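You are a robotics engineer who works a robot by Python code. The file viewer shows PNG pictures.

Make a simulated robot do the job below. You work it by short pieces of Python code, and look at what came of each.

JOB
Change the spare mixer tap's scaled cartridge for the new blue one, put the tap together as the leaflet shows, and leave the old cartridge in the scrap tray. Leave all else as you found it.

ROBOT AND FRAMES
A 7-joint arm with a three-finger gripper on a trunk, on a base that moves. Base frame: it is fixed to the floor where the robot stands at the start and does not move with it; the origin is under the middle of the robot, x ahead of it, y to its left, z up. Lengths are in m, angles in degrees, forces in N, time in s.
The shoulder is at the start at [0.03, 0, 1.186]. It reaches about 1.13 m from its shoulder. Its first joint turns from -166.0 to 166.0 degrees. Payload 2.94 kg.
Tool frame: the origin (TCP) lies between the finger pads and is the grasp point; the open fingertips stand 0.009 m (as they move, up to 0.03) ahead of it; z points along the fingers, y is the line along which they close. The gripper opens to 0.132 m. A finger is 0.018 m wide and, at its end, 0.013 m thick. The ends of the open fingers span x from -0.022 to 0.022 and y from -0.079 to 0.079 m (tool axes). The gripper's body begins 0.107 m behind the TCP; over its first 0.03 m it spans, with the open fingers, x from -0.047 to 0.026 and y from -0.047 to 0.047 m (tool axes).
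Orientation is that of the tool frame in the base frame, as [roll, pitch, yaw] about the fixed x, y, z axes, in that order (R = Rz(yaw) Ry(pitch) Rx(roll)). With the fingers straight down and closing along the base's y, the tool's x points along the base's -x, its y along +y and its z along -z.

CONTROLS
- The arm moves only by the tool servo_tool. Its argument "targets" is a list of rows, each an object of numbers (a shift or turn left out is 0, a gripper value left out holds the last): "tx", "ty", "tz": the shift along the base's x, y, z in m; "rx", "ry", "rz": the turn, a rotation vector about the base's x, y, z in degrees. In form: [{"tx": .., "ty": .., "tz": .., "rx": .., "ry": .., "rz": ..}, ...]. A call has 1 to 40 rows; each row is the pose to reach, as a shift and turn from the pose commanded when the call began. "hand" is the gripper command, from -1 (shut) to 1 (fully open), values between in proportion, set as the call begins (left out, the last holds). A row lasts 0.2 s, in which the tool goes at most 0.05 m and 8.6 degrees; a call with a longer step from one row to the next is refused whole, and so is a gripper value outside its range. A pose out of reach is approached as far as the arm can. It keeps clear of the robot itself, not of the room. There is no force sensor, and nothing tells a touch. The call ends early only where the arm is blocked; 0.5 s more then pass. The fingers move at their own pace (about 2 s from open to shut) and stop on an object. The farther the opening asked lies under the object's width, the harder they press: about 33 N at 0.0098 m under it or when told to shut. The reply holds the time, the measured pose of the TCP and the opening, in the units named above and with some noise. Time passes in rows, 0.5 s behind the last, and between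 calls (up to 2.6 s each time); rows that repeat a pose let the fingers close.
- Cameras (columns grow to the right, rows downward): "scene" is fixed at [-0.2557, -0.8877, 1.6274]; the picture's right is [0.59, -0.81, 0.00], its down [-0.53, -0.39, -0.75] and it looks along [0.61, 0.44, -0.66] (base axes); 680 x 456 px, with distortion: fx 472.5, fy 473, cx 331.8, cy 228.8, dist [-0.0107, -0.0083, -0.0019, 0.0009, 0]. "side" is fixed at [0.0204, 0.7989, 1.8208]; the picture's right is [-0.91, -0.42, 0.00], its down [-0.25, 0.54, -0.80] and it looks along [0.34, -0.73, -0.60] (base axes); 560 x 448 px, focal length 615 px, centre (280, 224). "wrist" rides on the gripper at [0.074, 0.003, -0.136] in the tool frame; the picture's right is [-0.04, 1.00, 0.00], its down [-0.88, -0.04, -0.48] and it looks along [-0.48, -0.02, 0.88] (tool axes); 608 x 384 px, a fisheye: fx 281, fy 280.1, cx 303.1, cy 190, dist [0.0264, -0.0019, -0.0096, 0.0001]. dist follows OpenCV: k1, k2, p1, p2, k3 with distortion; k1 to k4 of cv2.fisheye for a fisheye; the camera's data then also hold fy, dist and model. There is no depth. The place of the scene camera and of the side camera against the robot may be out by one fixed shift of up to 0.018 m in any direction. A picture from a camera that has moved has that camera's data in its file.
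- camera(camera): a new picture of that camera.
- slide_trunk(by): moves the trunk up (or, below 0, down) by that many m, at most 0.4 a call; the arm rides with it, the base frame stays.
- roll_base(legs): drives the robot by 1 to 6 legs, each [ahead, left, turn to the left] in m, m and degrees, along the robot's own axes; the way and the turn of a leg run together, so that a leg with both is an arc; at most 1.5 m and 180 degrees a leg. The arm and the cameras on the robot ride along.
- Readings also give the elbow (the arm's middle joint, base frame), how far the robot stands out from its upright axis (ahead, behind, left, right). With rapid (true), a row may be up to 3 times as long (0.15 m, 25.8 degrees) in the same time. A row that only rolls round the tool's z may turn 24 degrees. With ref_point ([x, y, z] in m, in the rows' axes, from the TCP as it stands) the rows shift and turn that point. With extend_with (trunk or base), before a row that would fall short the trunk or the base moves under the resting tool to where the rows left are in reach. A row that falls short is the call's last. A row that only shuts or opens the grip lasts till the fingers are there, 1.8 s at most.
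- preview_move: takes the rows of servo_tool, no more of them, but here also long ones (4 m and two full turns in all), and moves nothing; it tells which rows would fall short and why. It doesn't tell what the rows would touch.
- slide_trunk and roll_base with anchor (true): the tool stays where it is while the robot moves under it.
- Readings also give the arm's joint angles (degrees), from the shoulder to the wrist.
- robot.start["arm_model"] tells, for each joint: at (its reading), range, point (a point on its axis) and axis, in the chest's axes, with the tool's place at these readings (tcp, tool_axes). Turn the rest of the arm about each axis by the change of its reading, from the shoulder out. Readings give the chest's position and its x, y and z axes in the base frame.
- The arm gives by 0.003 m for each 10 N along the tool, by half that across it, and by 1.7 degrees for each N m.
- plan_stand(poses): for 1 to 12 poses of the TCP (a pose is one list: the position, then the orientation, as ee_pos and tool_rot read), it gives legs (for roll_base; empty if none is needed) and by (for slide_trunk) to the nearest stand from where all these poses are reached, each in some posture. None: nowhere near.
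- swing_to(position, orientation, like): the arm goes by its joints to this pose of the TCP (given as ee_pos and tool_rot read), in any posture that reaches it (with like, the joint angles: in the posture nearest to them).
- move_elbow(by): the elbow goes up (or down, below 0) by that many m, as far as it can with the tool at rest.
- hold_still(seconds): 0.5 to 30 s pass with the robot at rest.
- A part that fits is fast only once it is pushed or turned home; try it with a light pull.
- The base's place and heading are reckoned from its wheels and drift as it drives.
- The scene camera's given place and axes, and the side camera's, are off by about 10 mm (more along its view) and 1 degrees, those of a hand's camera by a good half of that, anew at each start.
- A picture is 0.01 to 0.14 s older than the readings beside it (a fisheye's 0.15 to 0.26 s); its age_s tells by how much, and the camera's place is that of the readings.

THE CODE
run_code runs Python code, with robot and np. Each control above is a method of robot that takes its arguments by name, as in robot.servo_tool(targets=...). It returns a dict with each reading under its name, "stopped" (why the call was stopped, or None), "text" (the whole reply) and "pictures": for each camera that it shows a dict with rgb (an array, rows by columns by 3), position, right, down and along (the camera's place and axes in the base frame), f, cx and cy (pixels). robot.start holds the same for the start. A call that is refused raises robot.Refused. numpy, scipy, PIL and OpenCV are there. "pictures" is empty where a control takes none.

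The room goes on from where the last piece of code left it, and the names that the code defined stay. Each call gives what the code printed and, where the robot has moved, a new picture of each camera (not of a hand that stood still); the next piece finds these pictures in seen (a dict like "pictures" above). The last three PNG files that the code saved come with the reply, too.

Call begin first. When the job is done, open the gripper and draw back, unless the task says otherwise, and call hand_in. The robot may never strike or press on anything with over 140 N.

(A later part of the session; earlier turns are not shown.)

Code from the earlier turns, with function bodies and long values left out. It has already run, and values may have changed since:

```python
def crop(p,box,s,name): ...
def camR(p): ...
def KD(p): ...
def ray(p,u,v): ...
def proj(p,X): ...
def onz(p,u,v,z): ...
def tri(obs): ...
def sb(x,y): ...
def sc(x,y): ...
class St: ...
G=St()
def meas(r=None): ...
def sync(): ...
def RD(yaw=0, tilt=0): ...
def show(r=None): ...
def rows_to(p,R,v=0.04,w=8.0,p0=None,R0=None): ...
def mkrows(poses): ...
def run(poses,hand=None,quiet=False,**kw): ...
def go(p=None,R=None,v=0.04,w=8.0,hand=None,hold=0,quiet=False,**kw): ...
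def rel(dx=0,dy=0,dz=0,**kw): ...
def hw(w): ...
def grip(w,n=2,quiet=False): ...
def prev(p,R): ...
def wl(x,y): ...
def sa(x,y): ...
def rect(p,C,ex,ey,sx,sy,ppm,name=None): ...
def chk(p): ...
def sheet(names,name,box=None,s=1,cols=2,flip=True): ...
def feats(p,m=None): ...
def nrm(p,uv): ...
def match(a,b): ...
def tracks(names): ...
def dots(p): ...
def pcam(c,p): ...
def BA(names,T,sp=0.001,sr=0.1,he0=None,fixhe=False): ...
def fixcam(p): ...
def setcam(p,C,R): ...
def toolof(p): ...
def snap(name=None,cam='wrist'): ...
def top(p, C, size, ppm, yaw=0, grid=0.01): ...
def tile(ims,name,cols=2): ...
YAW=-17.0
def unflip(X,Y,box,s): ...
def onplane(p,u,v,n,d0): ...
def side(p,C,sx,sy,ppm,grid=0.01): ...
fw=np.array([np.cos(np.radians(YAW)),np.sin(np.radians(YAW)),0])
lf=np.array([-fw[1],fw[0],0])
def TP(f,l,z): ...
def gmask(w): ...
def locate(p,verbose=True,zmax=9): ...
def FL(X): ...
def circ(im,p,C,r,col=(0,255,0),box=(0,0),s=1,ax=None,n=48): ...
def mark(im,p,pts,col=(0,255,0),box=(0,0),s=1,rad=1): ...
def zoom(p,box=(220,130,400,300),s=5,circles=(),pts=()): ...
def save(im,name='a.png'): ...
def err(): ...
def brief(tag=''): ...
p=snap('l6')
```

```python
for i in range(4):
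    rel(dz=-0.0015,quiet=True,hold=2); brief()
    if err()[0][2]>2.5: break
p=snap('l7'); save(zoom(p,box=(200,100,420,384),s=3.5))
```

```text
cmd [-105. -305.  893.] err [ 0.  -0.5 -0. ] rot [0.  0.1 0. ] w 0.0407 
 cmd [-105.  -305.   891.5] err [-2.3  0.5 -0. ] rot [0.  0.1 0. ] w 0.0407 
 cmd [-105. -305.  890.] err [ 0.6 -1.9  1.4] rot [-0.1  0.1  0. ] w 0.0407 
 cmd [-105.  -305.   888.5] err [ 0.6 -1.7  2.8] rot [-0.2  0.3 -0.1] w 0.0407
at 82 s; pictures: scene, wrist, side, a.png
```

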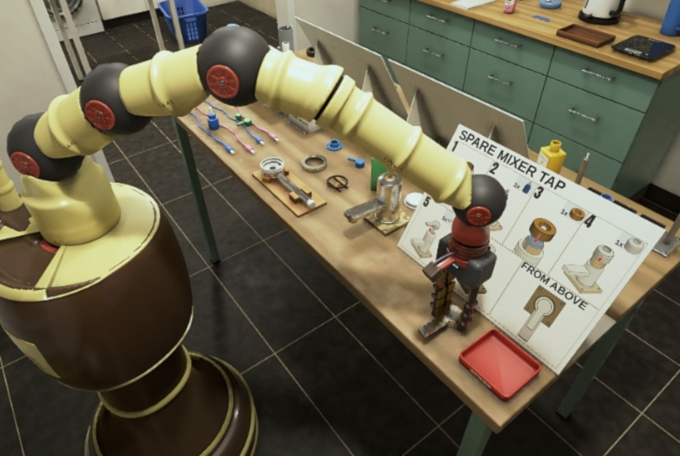

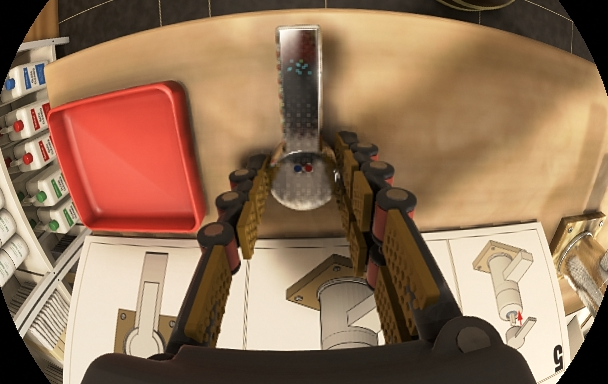

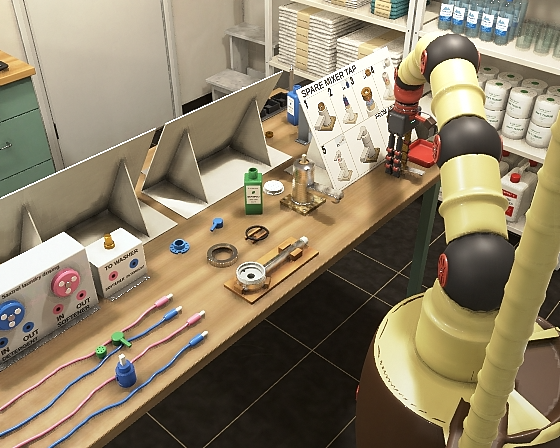

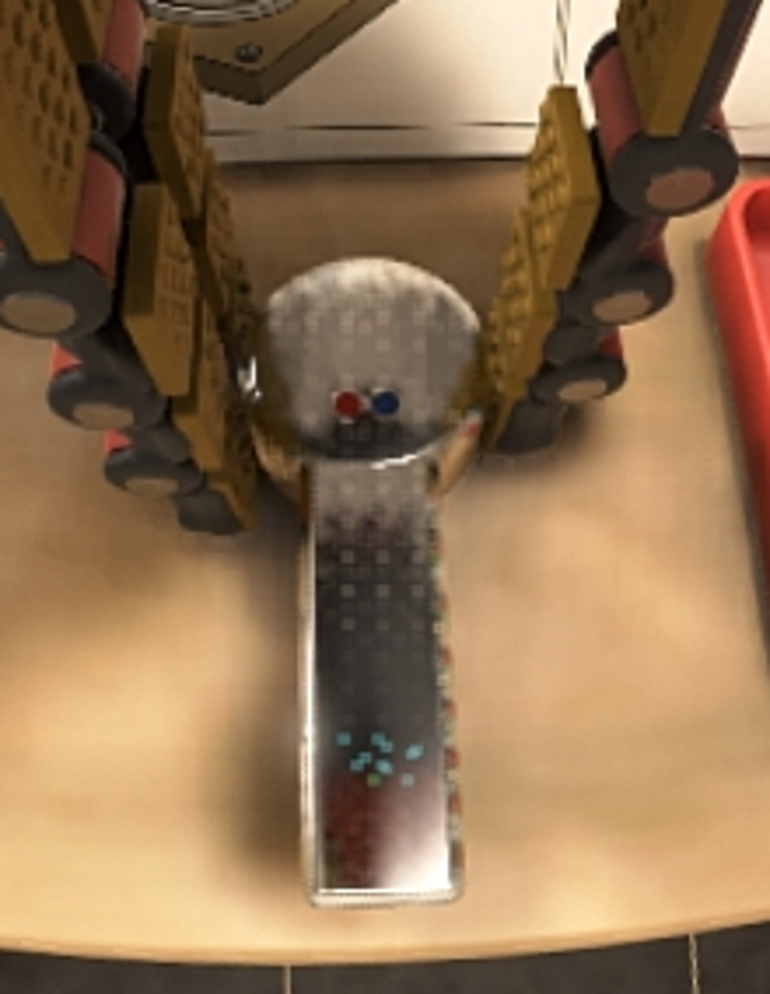

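```python
go(TP(-0.105,-0.305,0.891),hold=1,quiet=True); brief()
LEVP=G.p.copy()
grip(0.06,4); p=snap('l8')
go(TP(-0.105,-0.305,0.95),v=0.015,hold=3); p2=snap('l9')
tile([zoom(q,box=(200,100,420,384),s=3) for q in (p,p2)],'a.png')
go(TP(-0.105,-0.15,1.06),quiet=True,hand=hw(0.08))
go(TP(0,0,1.07),hold=4); p=snap('c0'); locate(p)
go(TP(0.04,0,1.07),hold=4); p2=snap('c1'); locate(p2)
tile([zoom(p,box=(240,180,370,310),s=6),zoom(p2,box=(240,230,370,360),s=6)],'b.png')
```

```text
cmd [-105. -305.  891.] err [ 0.7 -1.7  0.3] rot [-0.1  0.2 -0.1] w 0.0407 
t 84.3 pos [ 0.3375 -0.7238  0.8906] err mm [ 0.1 -0.1 -0.4] rot err [-0.1  0.2 -0.1] w 0.0601 J [67.0, 59.2, 2.1, 60.9, -0.2, 57.6, -49.9] stop None
t 85.8 pos [ 0.3387 -0.7254  0.9494] err mm [ 1.3 -1.7 -0.6] rot err [-0.1  0.3 -0.1] w 0.0601 J [66.9, 56.0, 0.7, 60.7, -0.2, 62.4, -49.8] stop None
t 89.2 pos [ 0.5271 -0.4625  1.0712] err mm [0.1 0.2 1.2] rot err [0.1 0.2 0. ] w 0.08 J [42.9, 32.7, 4.7, 81.0, 0.0, 61.4, -25.9] stop None
loc n 138 / 163 med 0.41 corr [-1.89 -0.1  -0.3  -0.01 -0.02 -0.1 ] | tool f,l,z mm [  -0.1    1.4 1071.2] cmd [   0.    0. 1070.] meas [   0.     0.2 1071.2] rot-cmd [0.04 0.15 0.01]
t 90.5 pos [ 0.5654 -0.473   1.0707] err mm [0.1 1.4 0.7] rot err [ 0.2  0.2 -0. ] w 0.08 J [41.6, 38.1, 3.1, 73.8, 0.0, 64.9, -24.6] stop None
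loc n 122 / 156 med 0.46 corr [-2.26  1.17  0.62 -0.1   0.01 -0.01] | tool f,l,z mm [  38.6    1.6 1071.5] cmd [  40.    0. 1070.] meas [  39.7    1.4 1070.7] rot-cmd [ 0.04  0.12 -0.02]
at 91 s; pictures: scene, wrist, side, a.png, b.png
```

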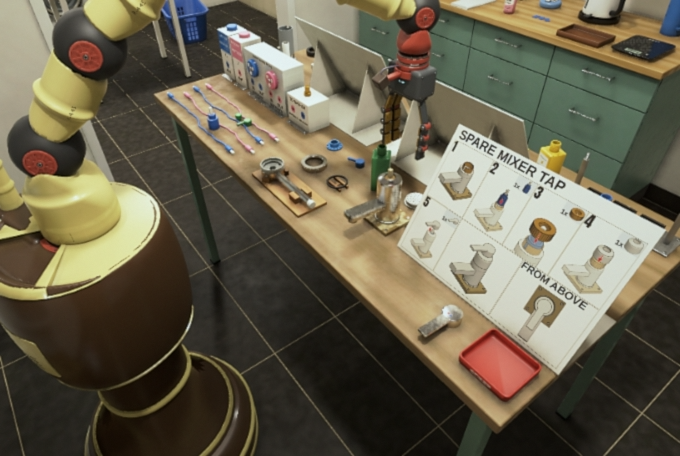

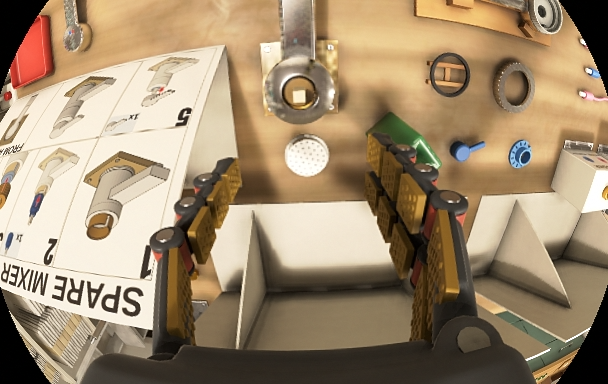

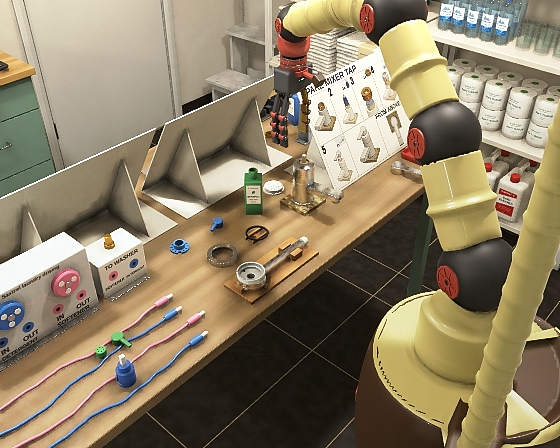

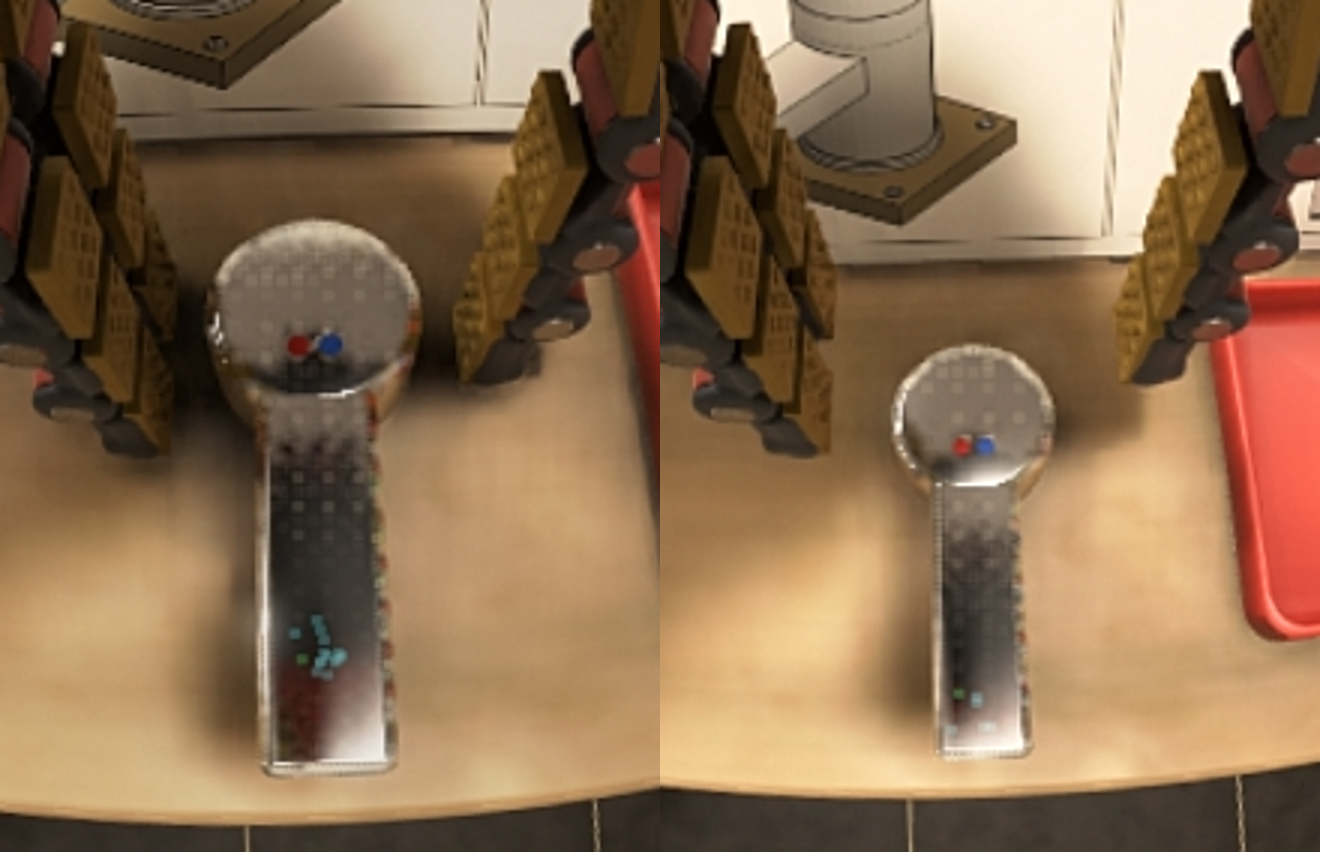

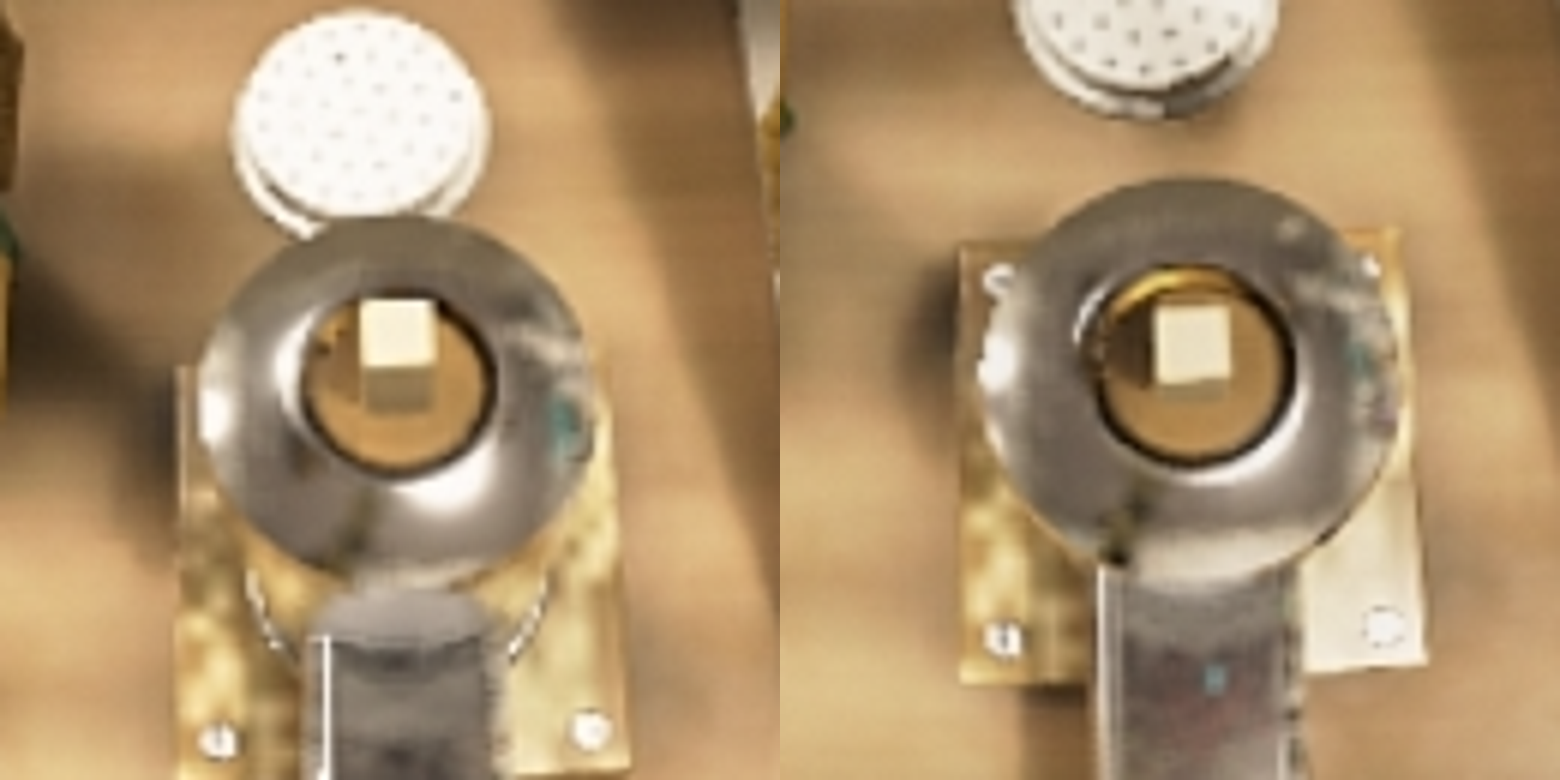

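```python
c0,c1=G.views['c0'],G.views['c1']
for a,b in [((360,298),(1153-780,307)),((435,298),(1229-780,305)),((361,367),(1155-780,383)),((437,365),(1232-780,379)),((364,412),(1157-780,402))]:
    X,e=tri([(c0,*unflip(*a,(240,180),6)),(c1,*unflip(*b,(240,230),6))]);print(FL(X),e)
go(TP(0,-0.0008,1.06),quiet=True)
go(TP(0,-0.0008,0.992),v=0.015,hold=4); p=snap('c2'); locate(p)
grip(0.06,2); grip(0.04,4); brief(); p2=snap('c3'); locate(p2)
tile([zoom(q,box=(200,80,420,300),s=3.5,circles=[(TP(0,0,0.98),0.027),(TP(0,0,0.988),0.013)]) for q in (p,p2)],'a.png')
```

```text
[   4.     4.6 1006.9] [0.0, 0.0]
[   4.1   -4.5 1005.6] [0.0002, 0.0002]
[  -5.     4.8 1006.7] [0.0, 0.0]
[  -4.8   -4.3 1005.6] [0.0002, 0.0002]
[ -4.8   4.8 987. ] [0.0, 0.0]
t 93.2 pos [ 0.5259 -0.4642  0.9925] err mm [-0.9 -0.7  0.5] rot err [ 0.2  0.  -0. ] w 0.08 J [43.2, 35.7, 8.7, 81.9, 0.0, 53.5, -26.2] stop None
loc n 60 / 95 med 0.68 corr [-1.07  0.23  0.66 -0.2   0.05 -0.09] | tool f,l,z mm [ -0.3  -0.9 992.3] cmd [ -0.   -0.8 992. ] meas [ -0.6  -1.8 992.5] rot-cmd [-0.02  0.12  0.06]
t 94.4 pos [ 0.5259 -0.4637  0.9925] err mm [-0.9 -0.2  0.5] rot err [ 0.2  0.1 -0. ] w 0.06 J [43.1, 35.7, 8.7, 81.9, 0.0, 53.6, -26.2] stop None
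t 96.0 pos [ 0.5274 -0.4624  0.9927] err mm [0.6 1.1 0.7] rot err [ 0.2  0.2 -0. ] w 0.0565 J [43.1, 35.7, 8.8, 81.9, 0.0, 53.6, -26.1] stop None
 cmd [ -0.   -0.8 992. ] err [0.3 1.2 0.7] rot [ 0.2  0.2 -0. ] w 0.0565 
loc n 60 / 95 med 0.73 corr [-0.27 -0.55  0.19 -0.14  0.11 -0.08] | tool f,l,z mm [ -1.2   0.4 992.4] cmd [ -0.   -0.8 992. ] meas [  0.3   0.4 992.7] rot-cmd [-0.1   0.18  0.03]
at 96 s; pictures: scene, wrist, side, a.png
```

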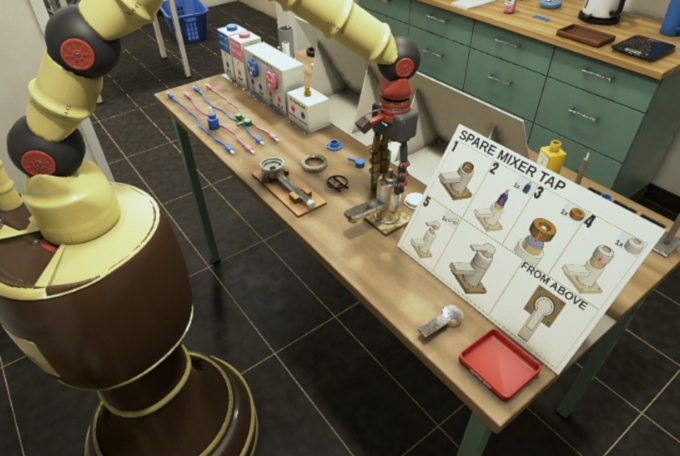

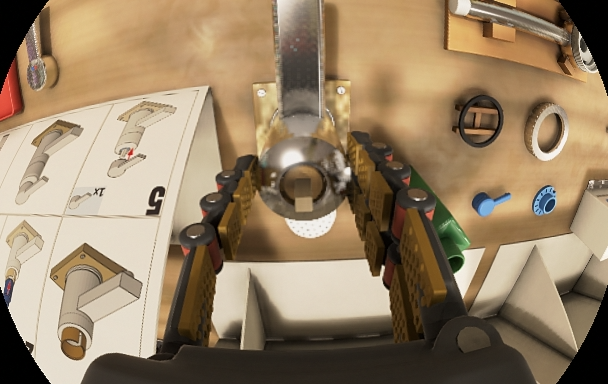

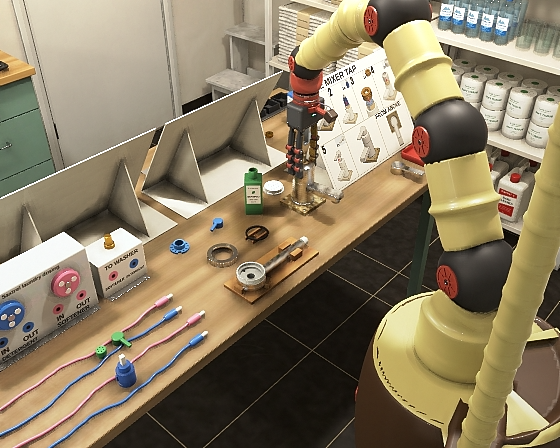

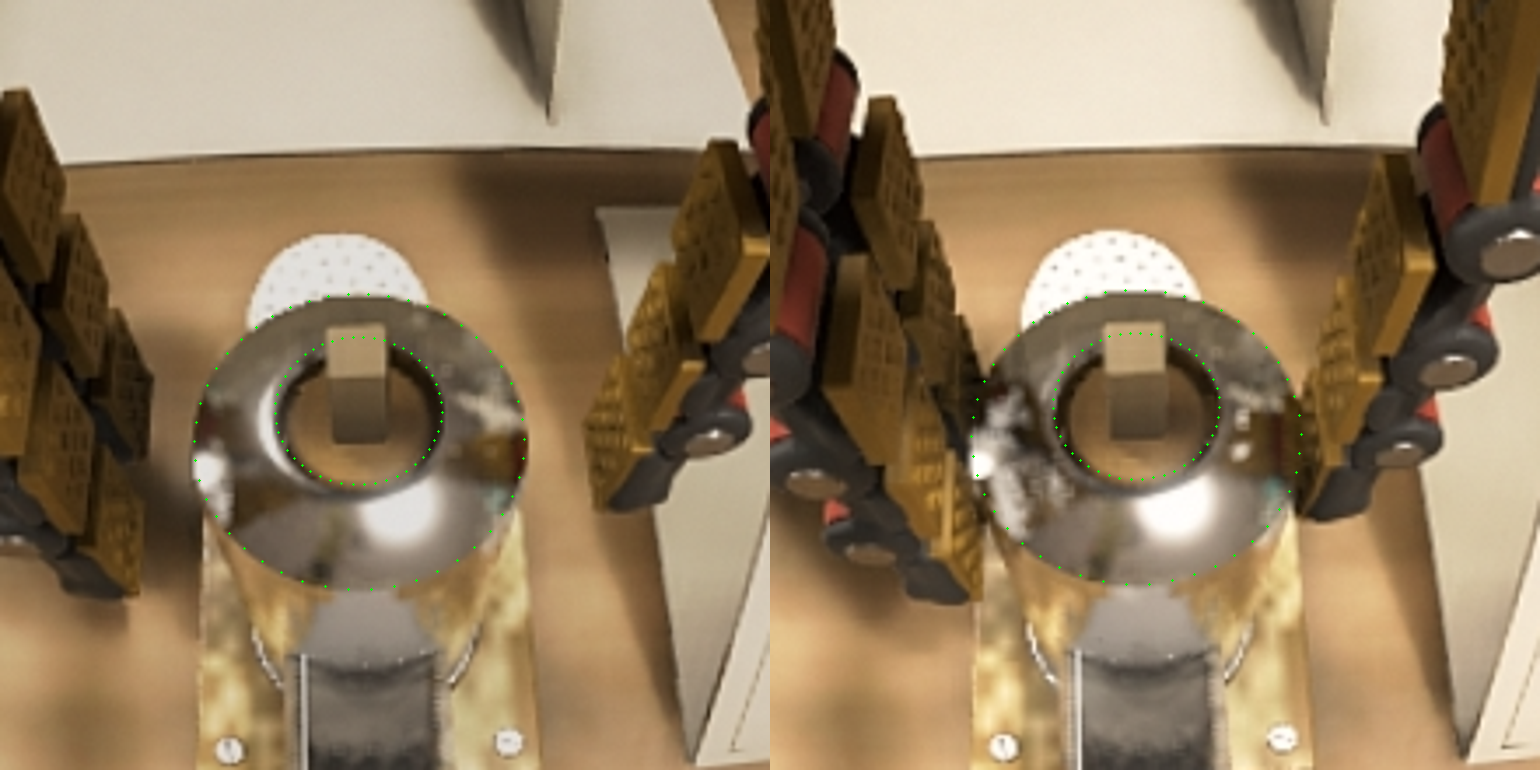

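```python
for i in range(8):
    rel(dz=0.002,quiet=True,hold=1); brief()
    if err()[0][2]<-7.5: break
G.last=robot.hold_still(seconds=0.5)
p=snap('c4'); locate(p)
save(zoom(p,box=(200,80,420,300),s=4))
```

```text
cmd [ -0.   -0.8 994. ] err [-0.8  0.4 -0.4] rot [ 0.2  0.1 -0. ] w 0.0565 
 cmd [ -0.   -0.8 996. ] err [-0.5 -0.8  0.3] rot [ 0.1  0.1 -0. ] w 0.0565 
 cmd [ -0.   -0.8 998. ] err [-0.1  0.  -0.9] rot [ 0.1  0.1 -0. ] w 0.0565 
 cmd [  -0.    -0.8 1000. ] err [ 0.4  0.4 -0.2] rot [ 0.1  0.1 -0. ] w 0.0565 
 cmd [  -0.    -0.8 1002. ] err [-2.2  0.9  0.8] rot [ 0.1  0.1 -0. ] w 0.0565 
 cmd [  -0.    -0.8 1004. ] err [-1.2  0.2  1. ] rot [ 0.1  0.1 -0. ] w 0.0565 
 cmd [  -0.    -0.8 1006. ] err [ 0.2 -0.9 -0.4] rot [ 0.1  0.1 -0. ] w 0.0565 
 cmd [  -0.    -0.8 1008. ] err [ 0.7  0.5 -0.3] rot [ 0.2  0.2 -0. ] w 0.0565 
loc n 69 / 104 med 0.64 corr [ 0.05  0.48  0.32 -0.17  0.1  -0.1 ] | tool f,l,z mm [   0.1    0.3 1007.7] cmd [  -0.    -0.8 1008. ] meas [   0.7   -0.3 1007.8] rot-cmd [0.01 0.21 0.04]
at 101 s; pictures: scene, wrist, side, a.png
```

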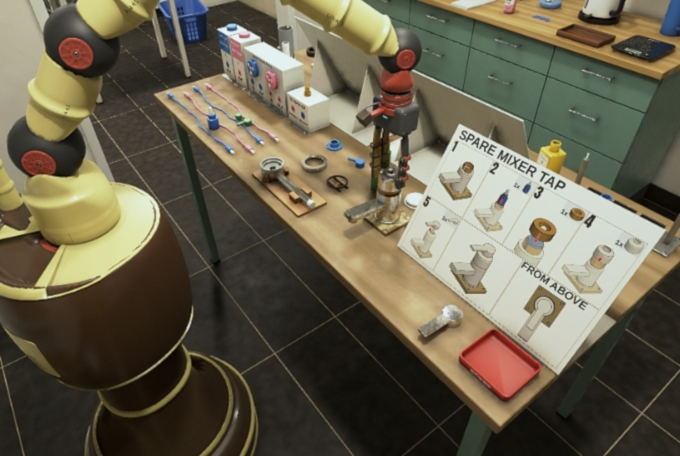

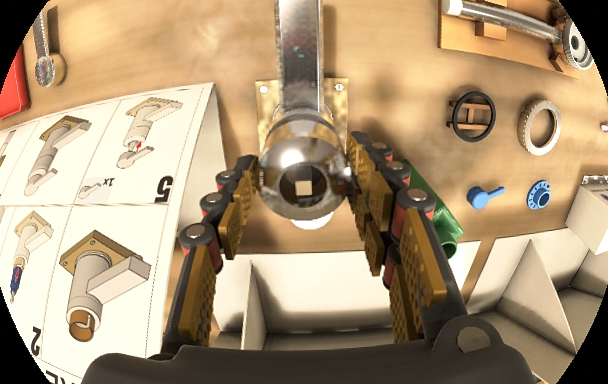

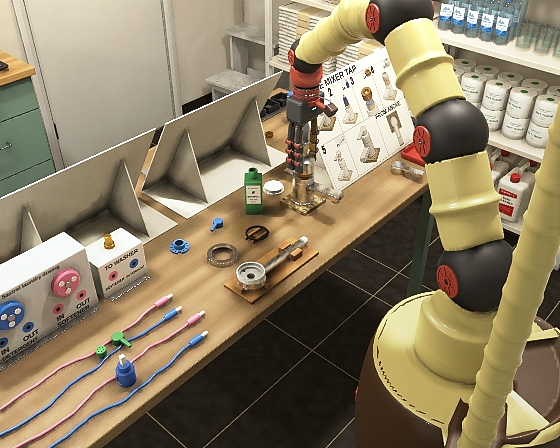

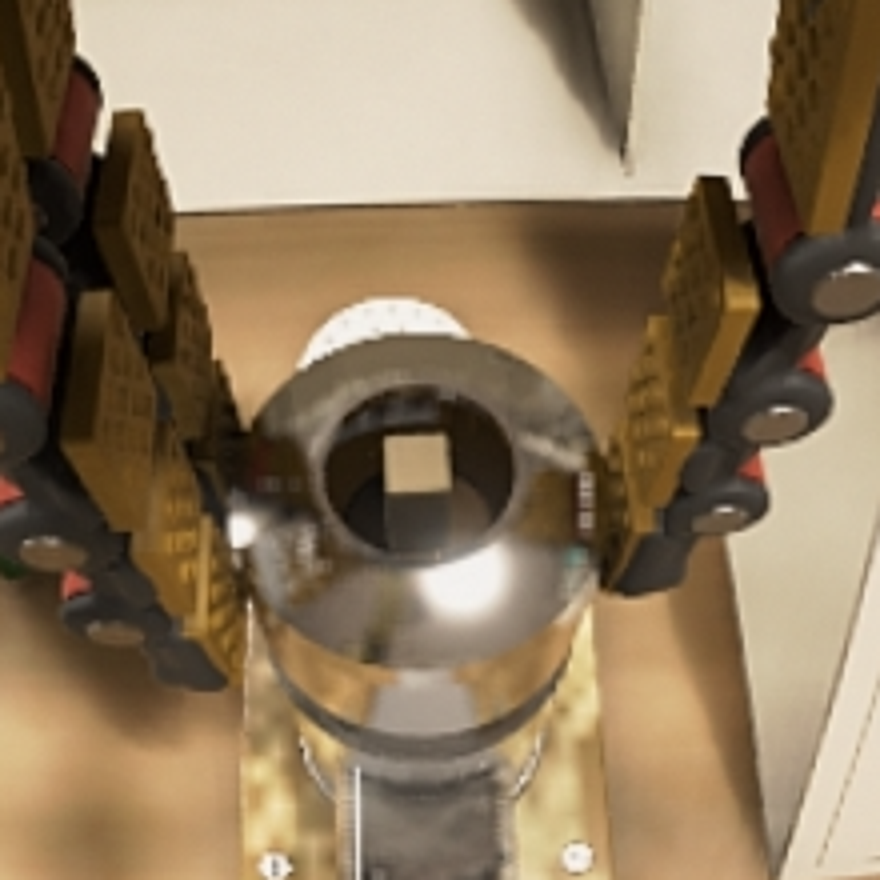

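```python
p=G.views['c4']
X=onplane(p,*unflip(420,735,(200,80),4),fw,TP(-0.027,0,0)@fw); print('cover rim',FL(X),'below TCP',G.p[2]-X[2])
X=onplane(p,*unflip(420,757,(200,80),4),fw,TP(-0.027,0,0)@fw); print('shoulder',FL(X))
go(TP(0,-0.0008,1.08),v=0.01,hold=2); 
go(TP(-0.11,-0.06,1.08),quiet=True)
go(TP(-0.115,-0.205,1.0),quiet=True)
go(TP(-0.115,-0.205,0.925),v=0.025,hold=3)
p=snap('c5'); save(zoom(p,box=(200,80,420,320),s=4))
crop(robot.camera(camera='scene')['pictures']['scene'],(330,150,540,380),5,'b.png')
```

```text
cover rim [-27.    0.9 962.7] below TCP 0.04531788714085461
shoulder [-27.    1.  946.7]
t 103.0 pos [ 0.5256 -0.4641  1.0784] err mm [-1.2 -0.6 -1.6] rot err [ 0.1  0.1 -0. ] w 0.0565 J [43.1, 32.0, 5.6, 79.7, 0.0, 62.5, -26.1] stop None
t 108.5 pos [ 0.3572 -0.627   0.9232] err mm [ 0.1 -1.9 -1.8] rot err [ 0.1  0.1 -0. ] w 0.0565 J [62.5, 42.4, 11.7, 75.5, -0.1, 50.3, -45.4] stop None
at 108 s; pictures: scene, wrist, side, a.png, b.png
```

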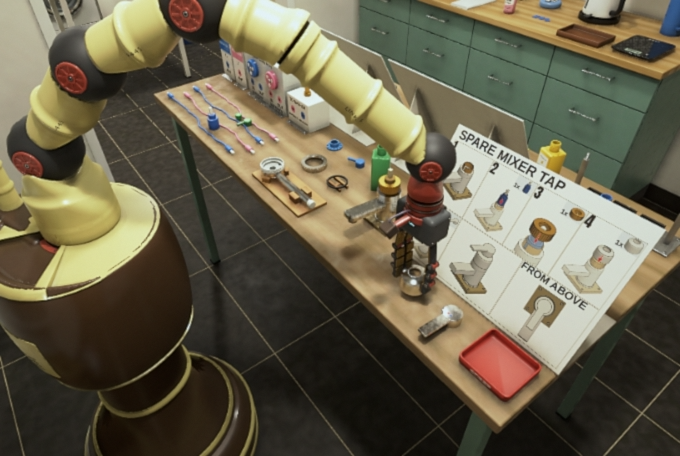

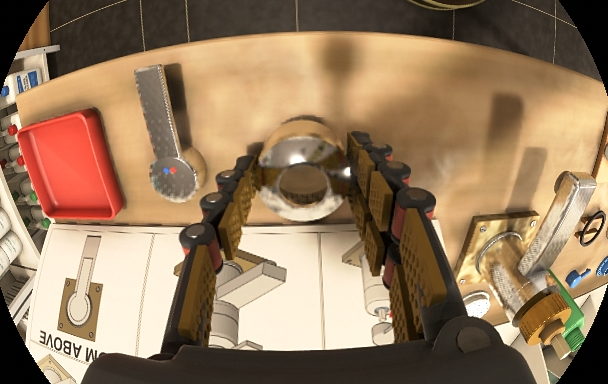

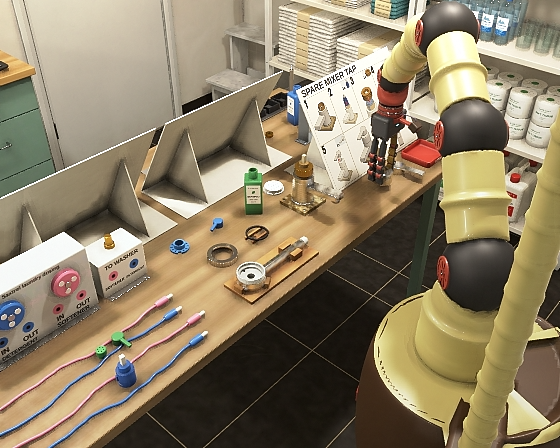

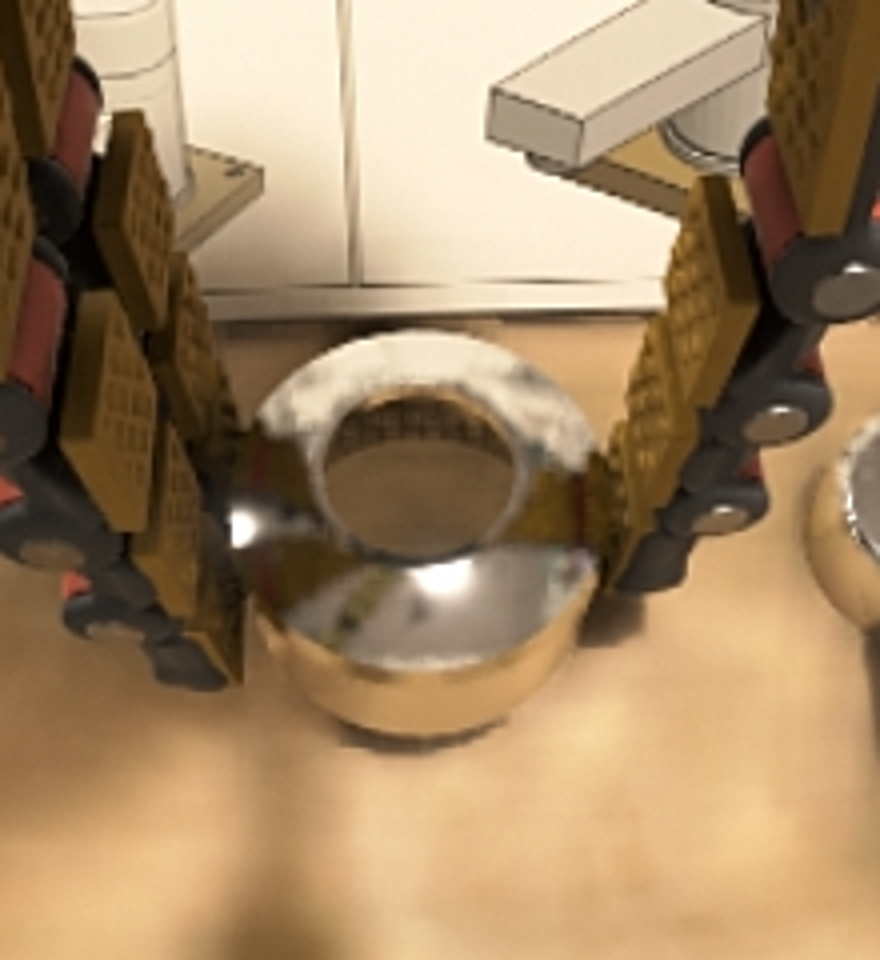

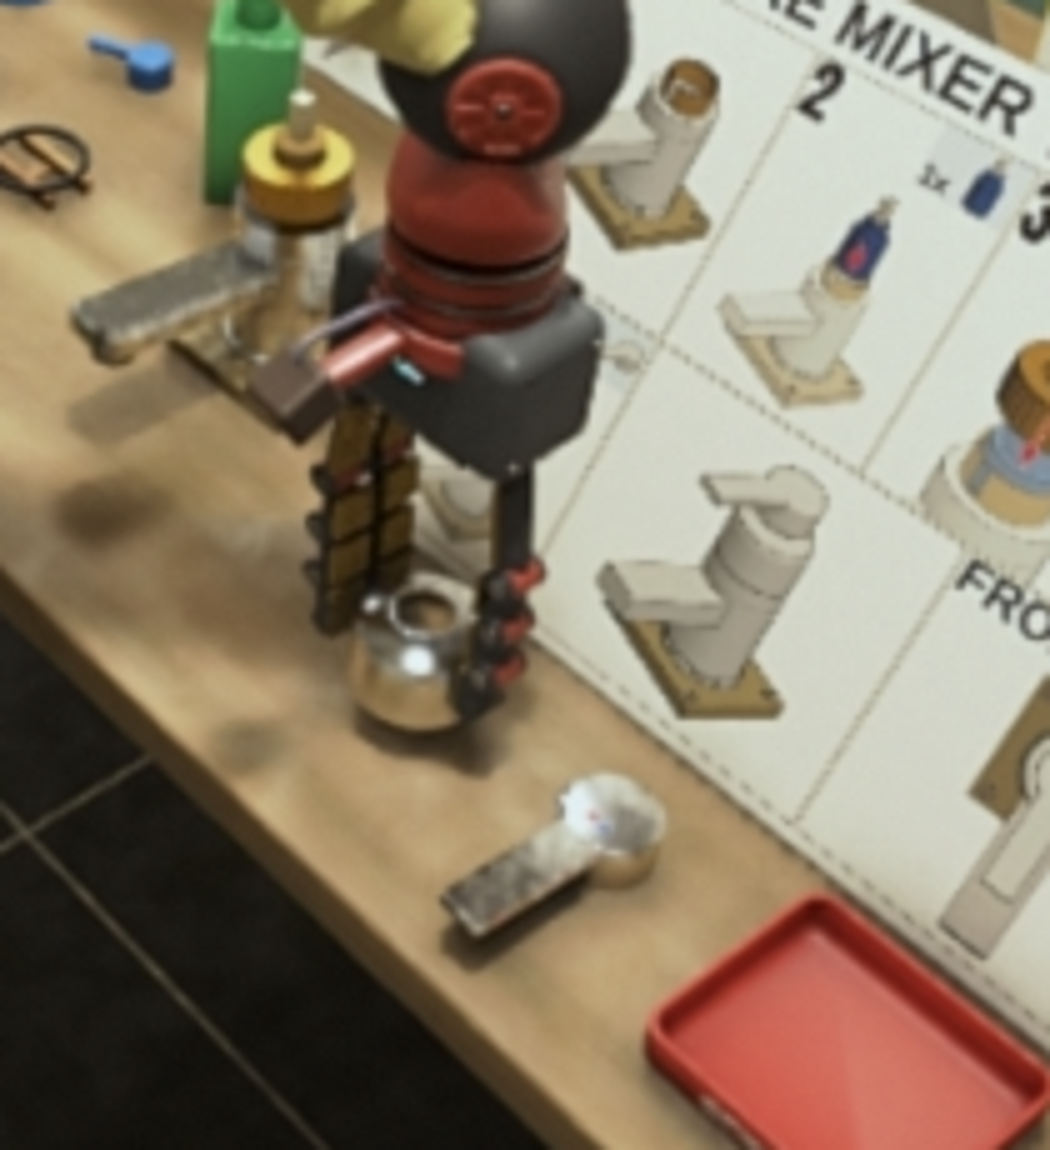

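```python
def touch(step=0.0015,n=10,th=2.6):
    for i in range(n):
        rel(dz=-step,quiet=True,hold=1); brief()
        if err()[0][2]>th or G.last['stopped']: return meas()[0][2]
    return None
go(TP(-0.115,-0.205,0.910),v=0.005,hold=1,quiet=True); brief()
zc=touch(); print(zc)
if zc:
    go([*G.p[:2],zc-0.0005],hold=1,quiet=True); COVP=G.p.copy(); brief()
    grip(0.076,4); snap('c6')
    go(G.p+[0,0,0.06],v=0.015,hold=3); snap('c7')
    go(TP(-0.11,-0.08,1.07),quiet=True)
    go(TP(0,0,1.06),hold=4); p=snap('n0'); locate(p)
    go(TP(-0.06,0.02,1.04),RD(YAW-20,30),hold=4); p2=snap('n1'); locate(p2)
    tile([zoom(G.views[k],box=(200,80,420,320),s=3) for k in ('c6','c7')],'a.png')
    tile([top(p,TP(0,0,0.975),0.08,9000,YAW),side(p2,TP(0,0,0.97),0.08,0.1,9000)],'b.png')
```

```text
cmd [-115. -205.  910.] err [-0.4  0.8 -0.6] rot [ 0.1  0.1 -0. ] w 0.0565 
 cmd [-115.  -205.   908.5] err [ 1.1 -0.4 -0.3] rot [ 0.1  0.1 -0. ] w 0.0565 
 cmd [-115. -205.  907.] err [-0.6  0.3 -0.6] rot [ 0.1  0.1 -0. ] w 0.0565 
 cmd [-115.  -205.   905.5] err [-1.1  0.7  0.2] rot [ 0.1  0.1 -0. ] w 0.0565 
 cmd [-115. -205.  904.] err [-1.3 -1.5 -1.2] rot [ 0.1  0.1 -0. ] w 0.0565 
 cmd [-115.  -205.   902.5] err [-1.3 -1.  -0.1] rot [ 0.1  0.1 -0. ] w 0.0565 
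 cmd [-115. -205.  901.] err [ 0.2  0.1 -1. ] rot [ 0.1  0.1 -0. ] w 0.0565 
 cmd [-115.  -205.   899.5] err [-0.9 -0.8  0.6] rot [ 0.1  0.1 -0. ] w 0.0565 
 cmd [-115. -205.  898.] err [-0.5 -0.8  2. ] rot [0.1 0.2 0. ] w 0.0565 
 cmd [-115.  -205.   896.5] err [1.1 0.3 4. ] rot [0.2 0.2 0.1] w 0.0565 
0.9005
 cmd [-115. -205.  900.] err [1.1 0.3 0.5] rot [0.2 0.2 0.1] w 0.0565 
t 117.5 pos [ 0.3574 -0.6253  0.899 ] err mm [ 0.3 -0.2 -1. ] rot err [0.2 0.2 0.1] w 0.0759 J [62.4, 43.7, 12.7, 75.2, -0.2, 48.3, -45.3] stop None
t 119.0 pos [ 0.3575 -0.6258  0.9604] err mm [ 0.4 -0.7  0.4] rot err [0.2 0.3 0.1] w 0.0759 J [62.4, 40.0, 10.9, 75.5, -0.2, 53.5, -45.4] stop None
t 123.3 pos [ 0.5242 -0.4631  1.0606] err mm [-2.8 -0.4  0.6] rot err [0.  0.1 0. ] w 0.0759 J [43.1, 30.9, 9.7, 78.6, -0.1, 60.8, -26.1] stop None
loc n 126 / 150 med 0.44 corr [ 0.45  0.34 -1.14 -0.02  0.   -0.12] | tool f,l,z mm [  -1.1    1.  1061.1] cmd [   0.    0. 1060.] meas [  -2.6   -1.2 1060.6] rot-cmd [0.06 0.27 0.06]
t 125.2 pos [ 0.475  -0.4264  1.0393] err mm [-0.5 -0.4 -0.7] rot err [0.1 0.1 0.2] w 0.0759 J [45.7, 7.7, 23.6, 108.5, 22.3, 11.4, -29.4] stop None
loc n 53 / 73 med 0.58 corr [-0.15 -0.14 -1.26 -0.03  0.02 -0.05] | tool f,l,z mm [ -60.3   20.7 1039.1] cmd [ -60.   20. 1040.] meas [ -60.3   19.5 1039.3] rot-cmd [-0.03  0.14 -0.  ]
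at 125 s; pictures: scene, wrist, side, a.png, b.png
```

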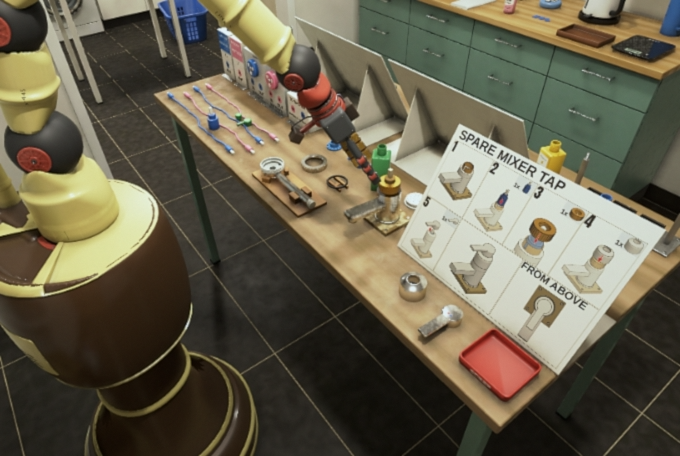

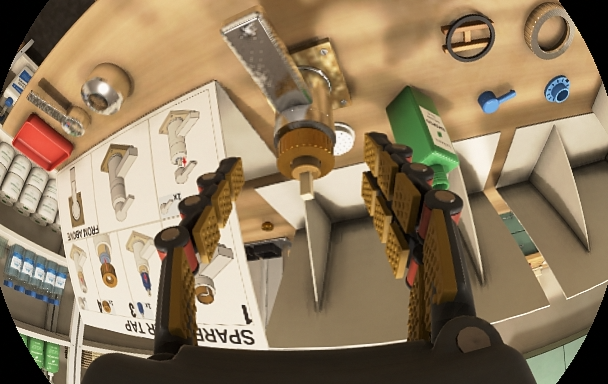

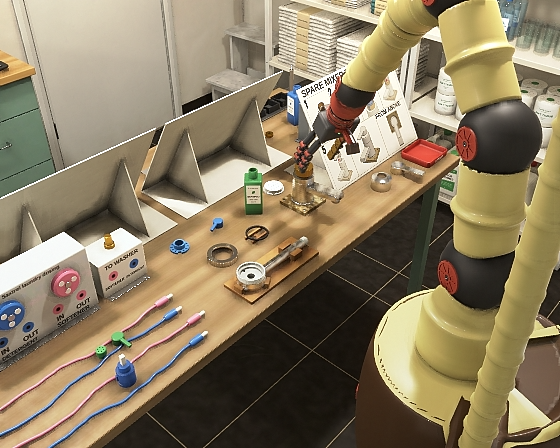

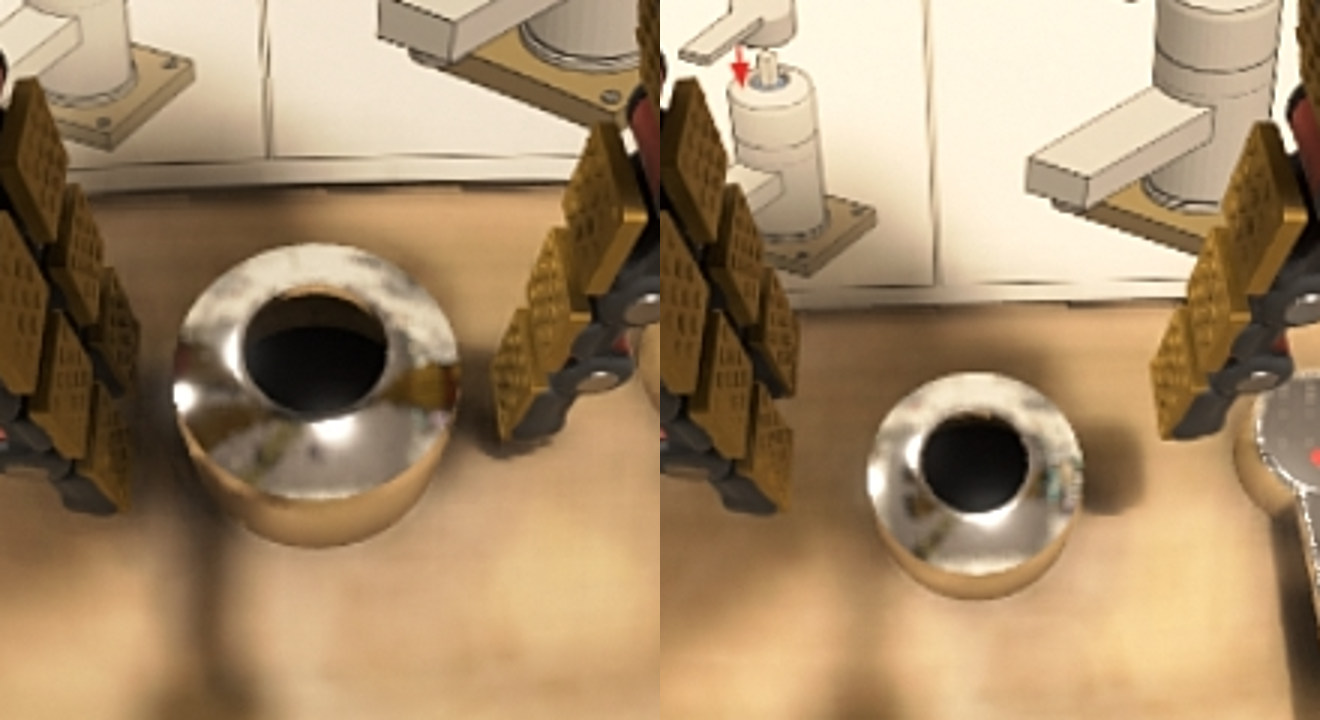

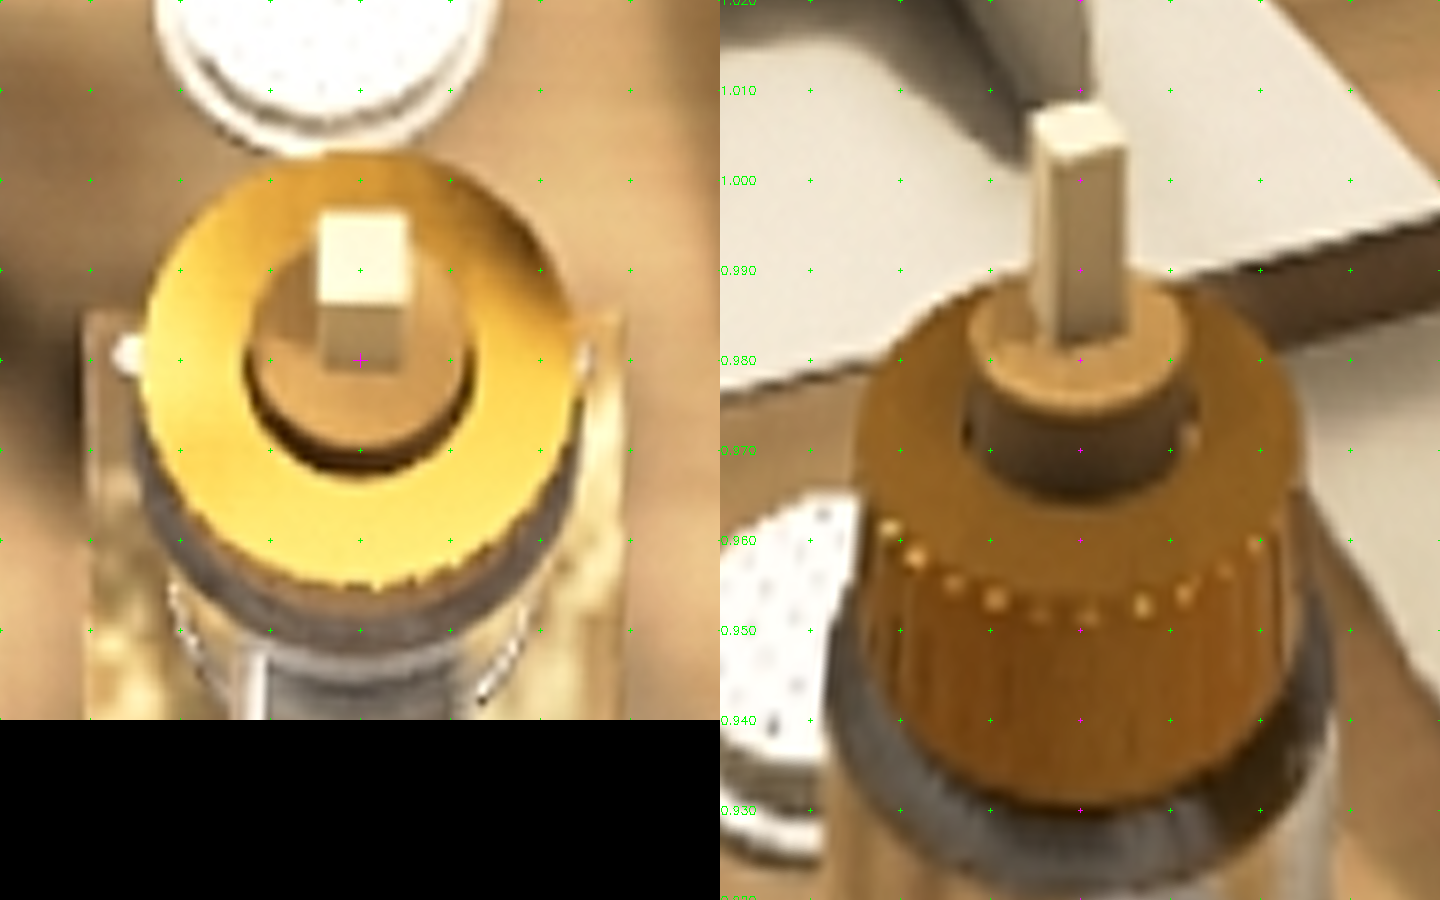

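```python
V=G.views
def fl13(x,y): return (607-(x+.5)/1.3+.5,383-(y+.5)/1.3+.5)
X,e=tri([(V['t0'],*fl13(546,91)),(V['t5'],*fl13(1503-790,236)),(V['t7'],*fl13(1313-790,568-499)),(V['t4'],*fl13(225,72))]);print('leaflet corner',FL(X),e)
X,e=tri([(V['t0'],*fl13(491,393)),(V['t1'],*fl13(1291-790,347)),(V['t7'],*fl13(1298-790,909-499)),(V['t2'],*fl13(497,813-499))]);print('leaflet foot',FL(X),e)
X,e=tri([(V['t0'],*fl13(284,243)),(V['t1'],*fl13(1078-790,201)),(V['t7'],*fl13(1080-790,735-499)),(V['t3'],*fl13(1064-790,936-499))]);print('bottle top',FL(X),e)
cs=[(TP(-0.0004,0,0.9735),0.0243),(TP(-0.0004,0,0.9735),0.013),(TP(-0.0004,0,0.984),0.0115,(0,255,255)),(TP(-0.0004,0,0.953),0.0243,(255,0,0)),(TP(-0.0004,0,0.950),0.027,(0,0,255))]
tile([zoom(V['n0'],box=(255,190,355,300),s=8,circles=cs),zoom(V['n1'],box=(255,175,355,285),s=8,circles=cs)],'a.png')
```

```text
leaflet corner [ 100.9  -87.  1121.8] [0.0013, 0.0018, 0.0019, 0.0013]
leaflet foot [-46.5 -85.7 866. ] [0.0011, 0.0011, 0.0018, 0.0017]
bottle top [ 75.  110.4 980.5] [0.0005, 0.0021, 0.0016, 0.0018]
at 125 s; pictures: a.png
```

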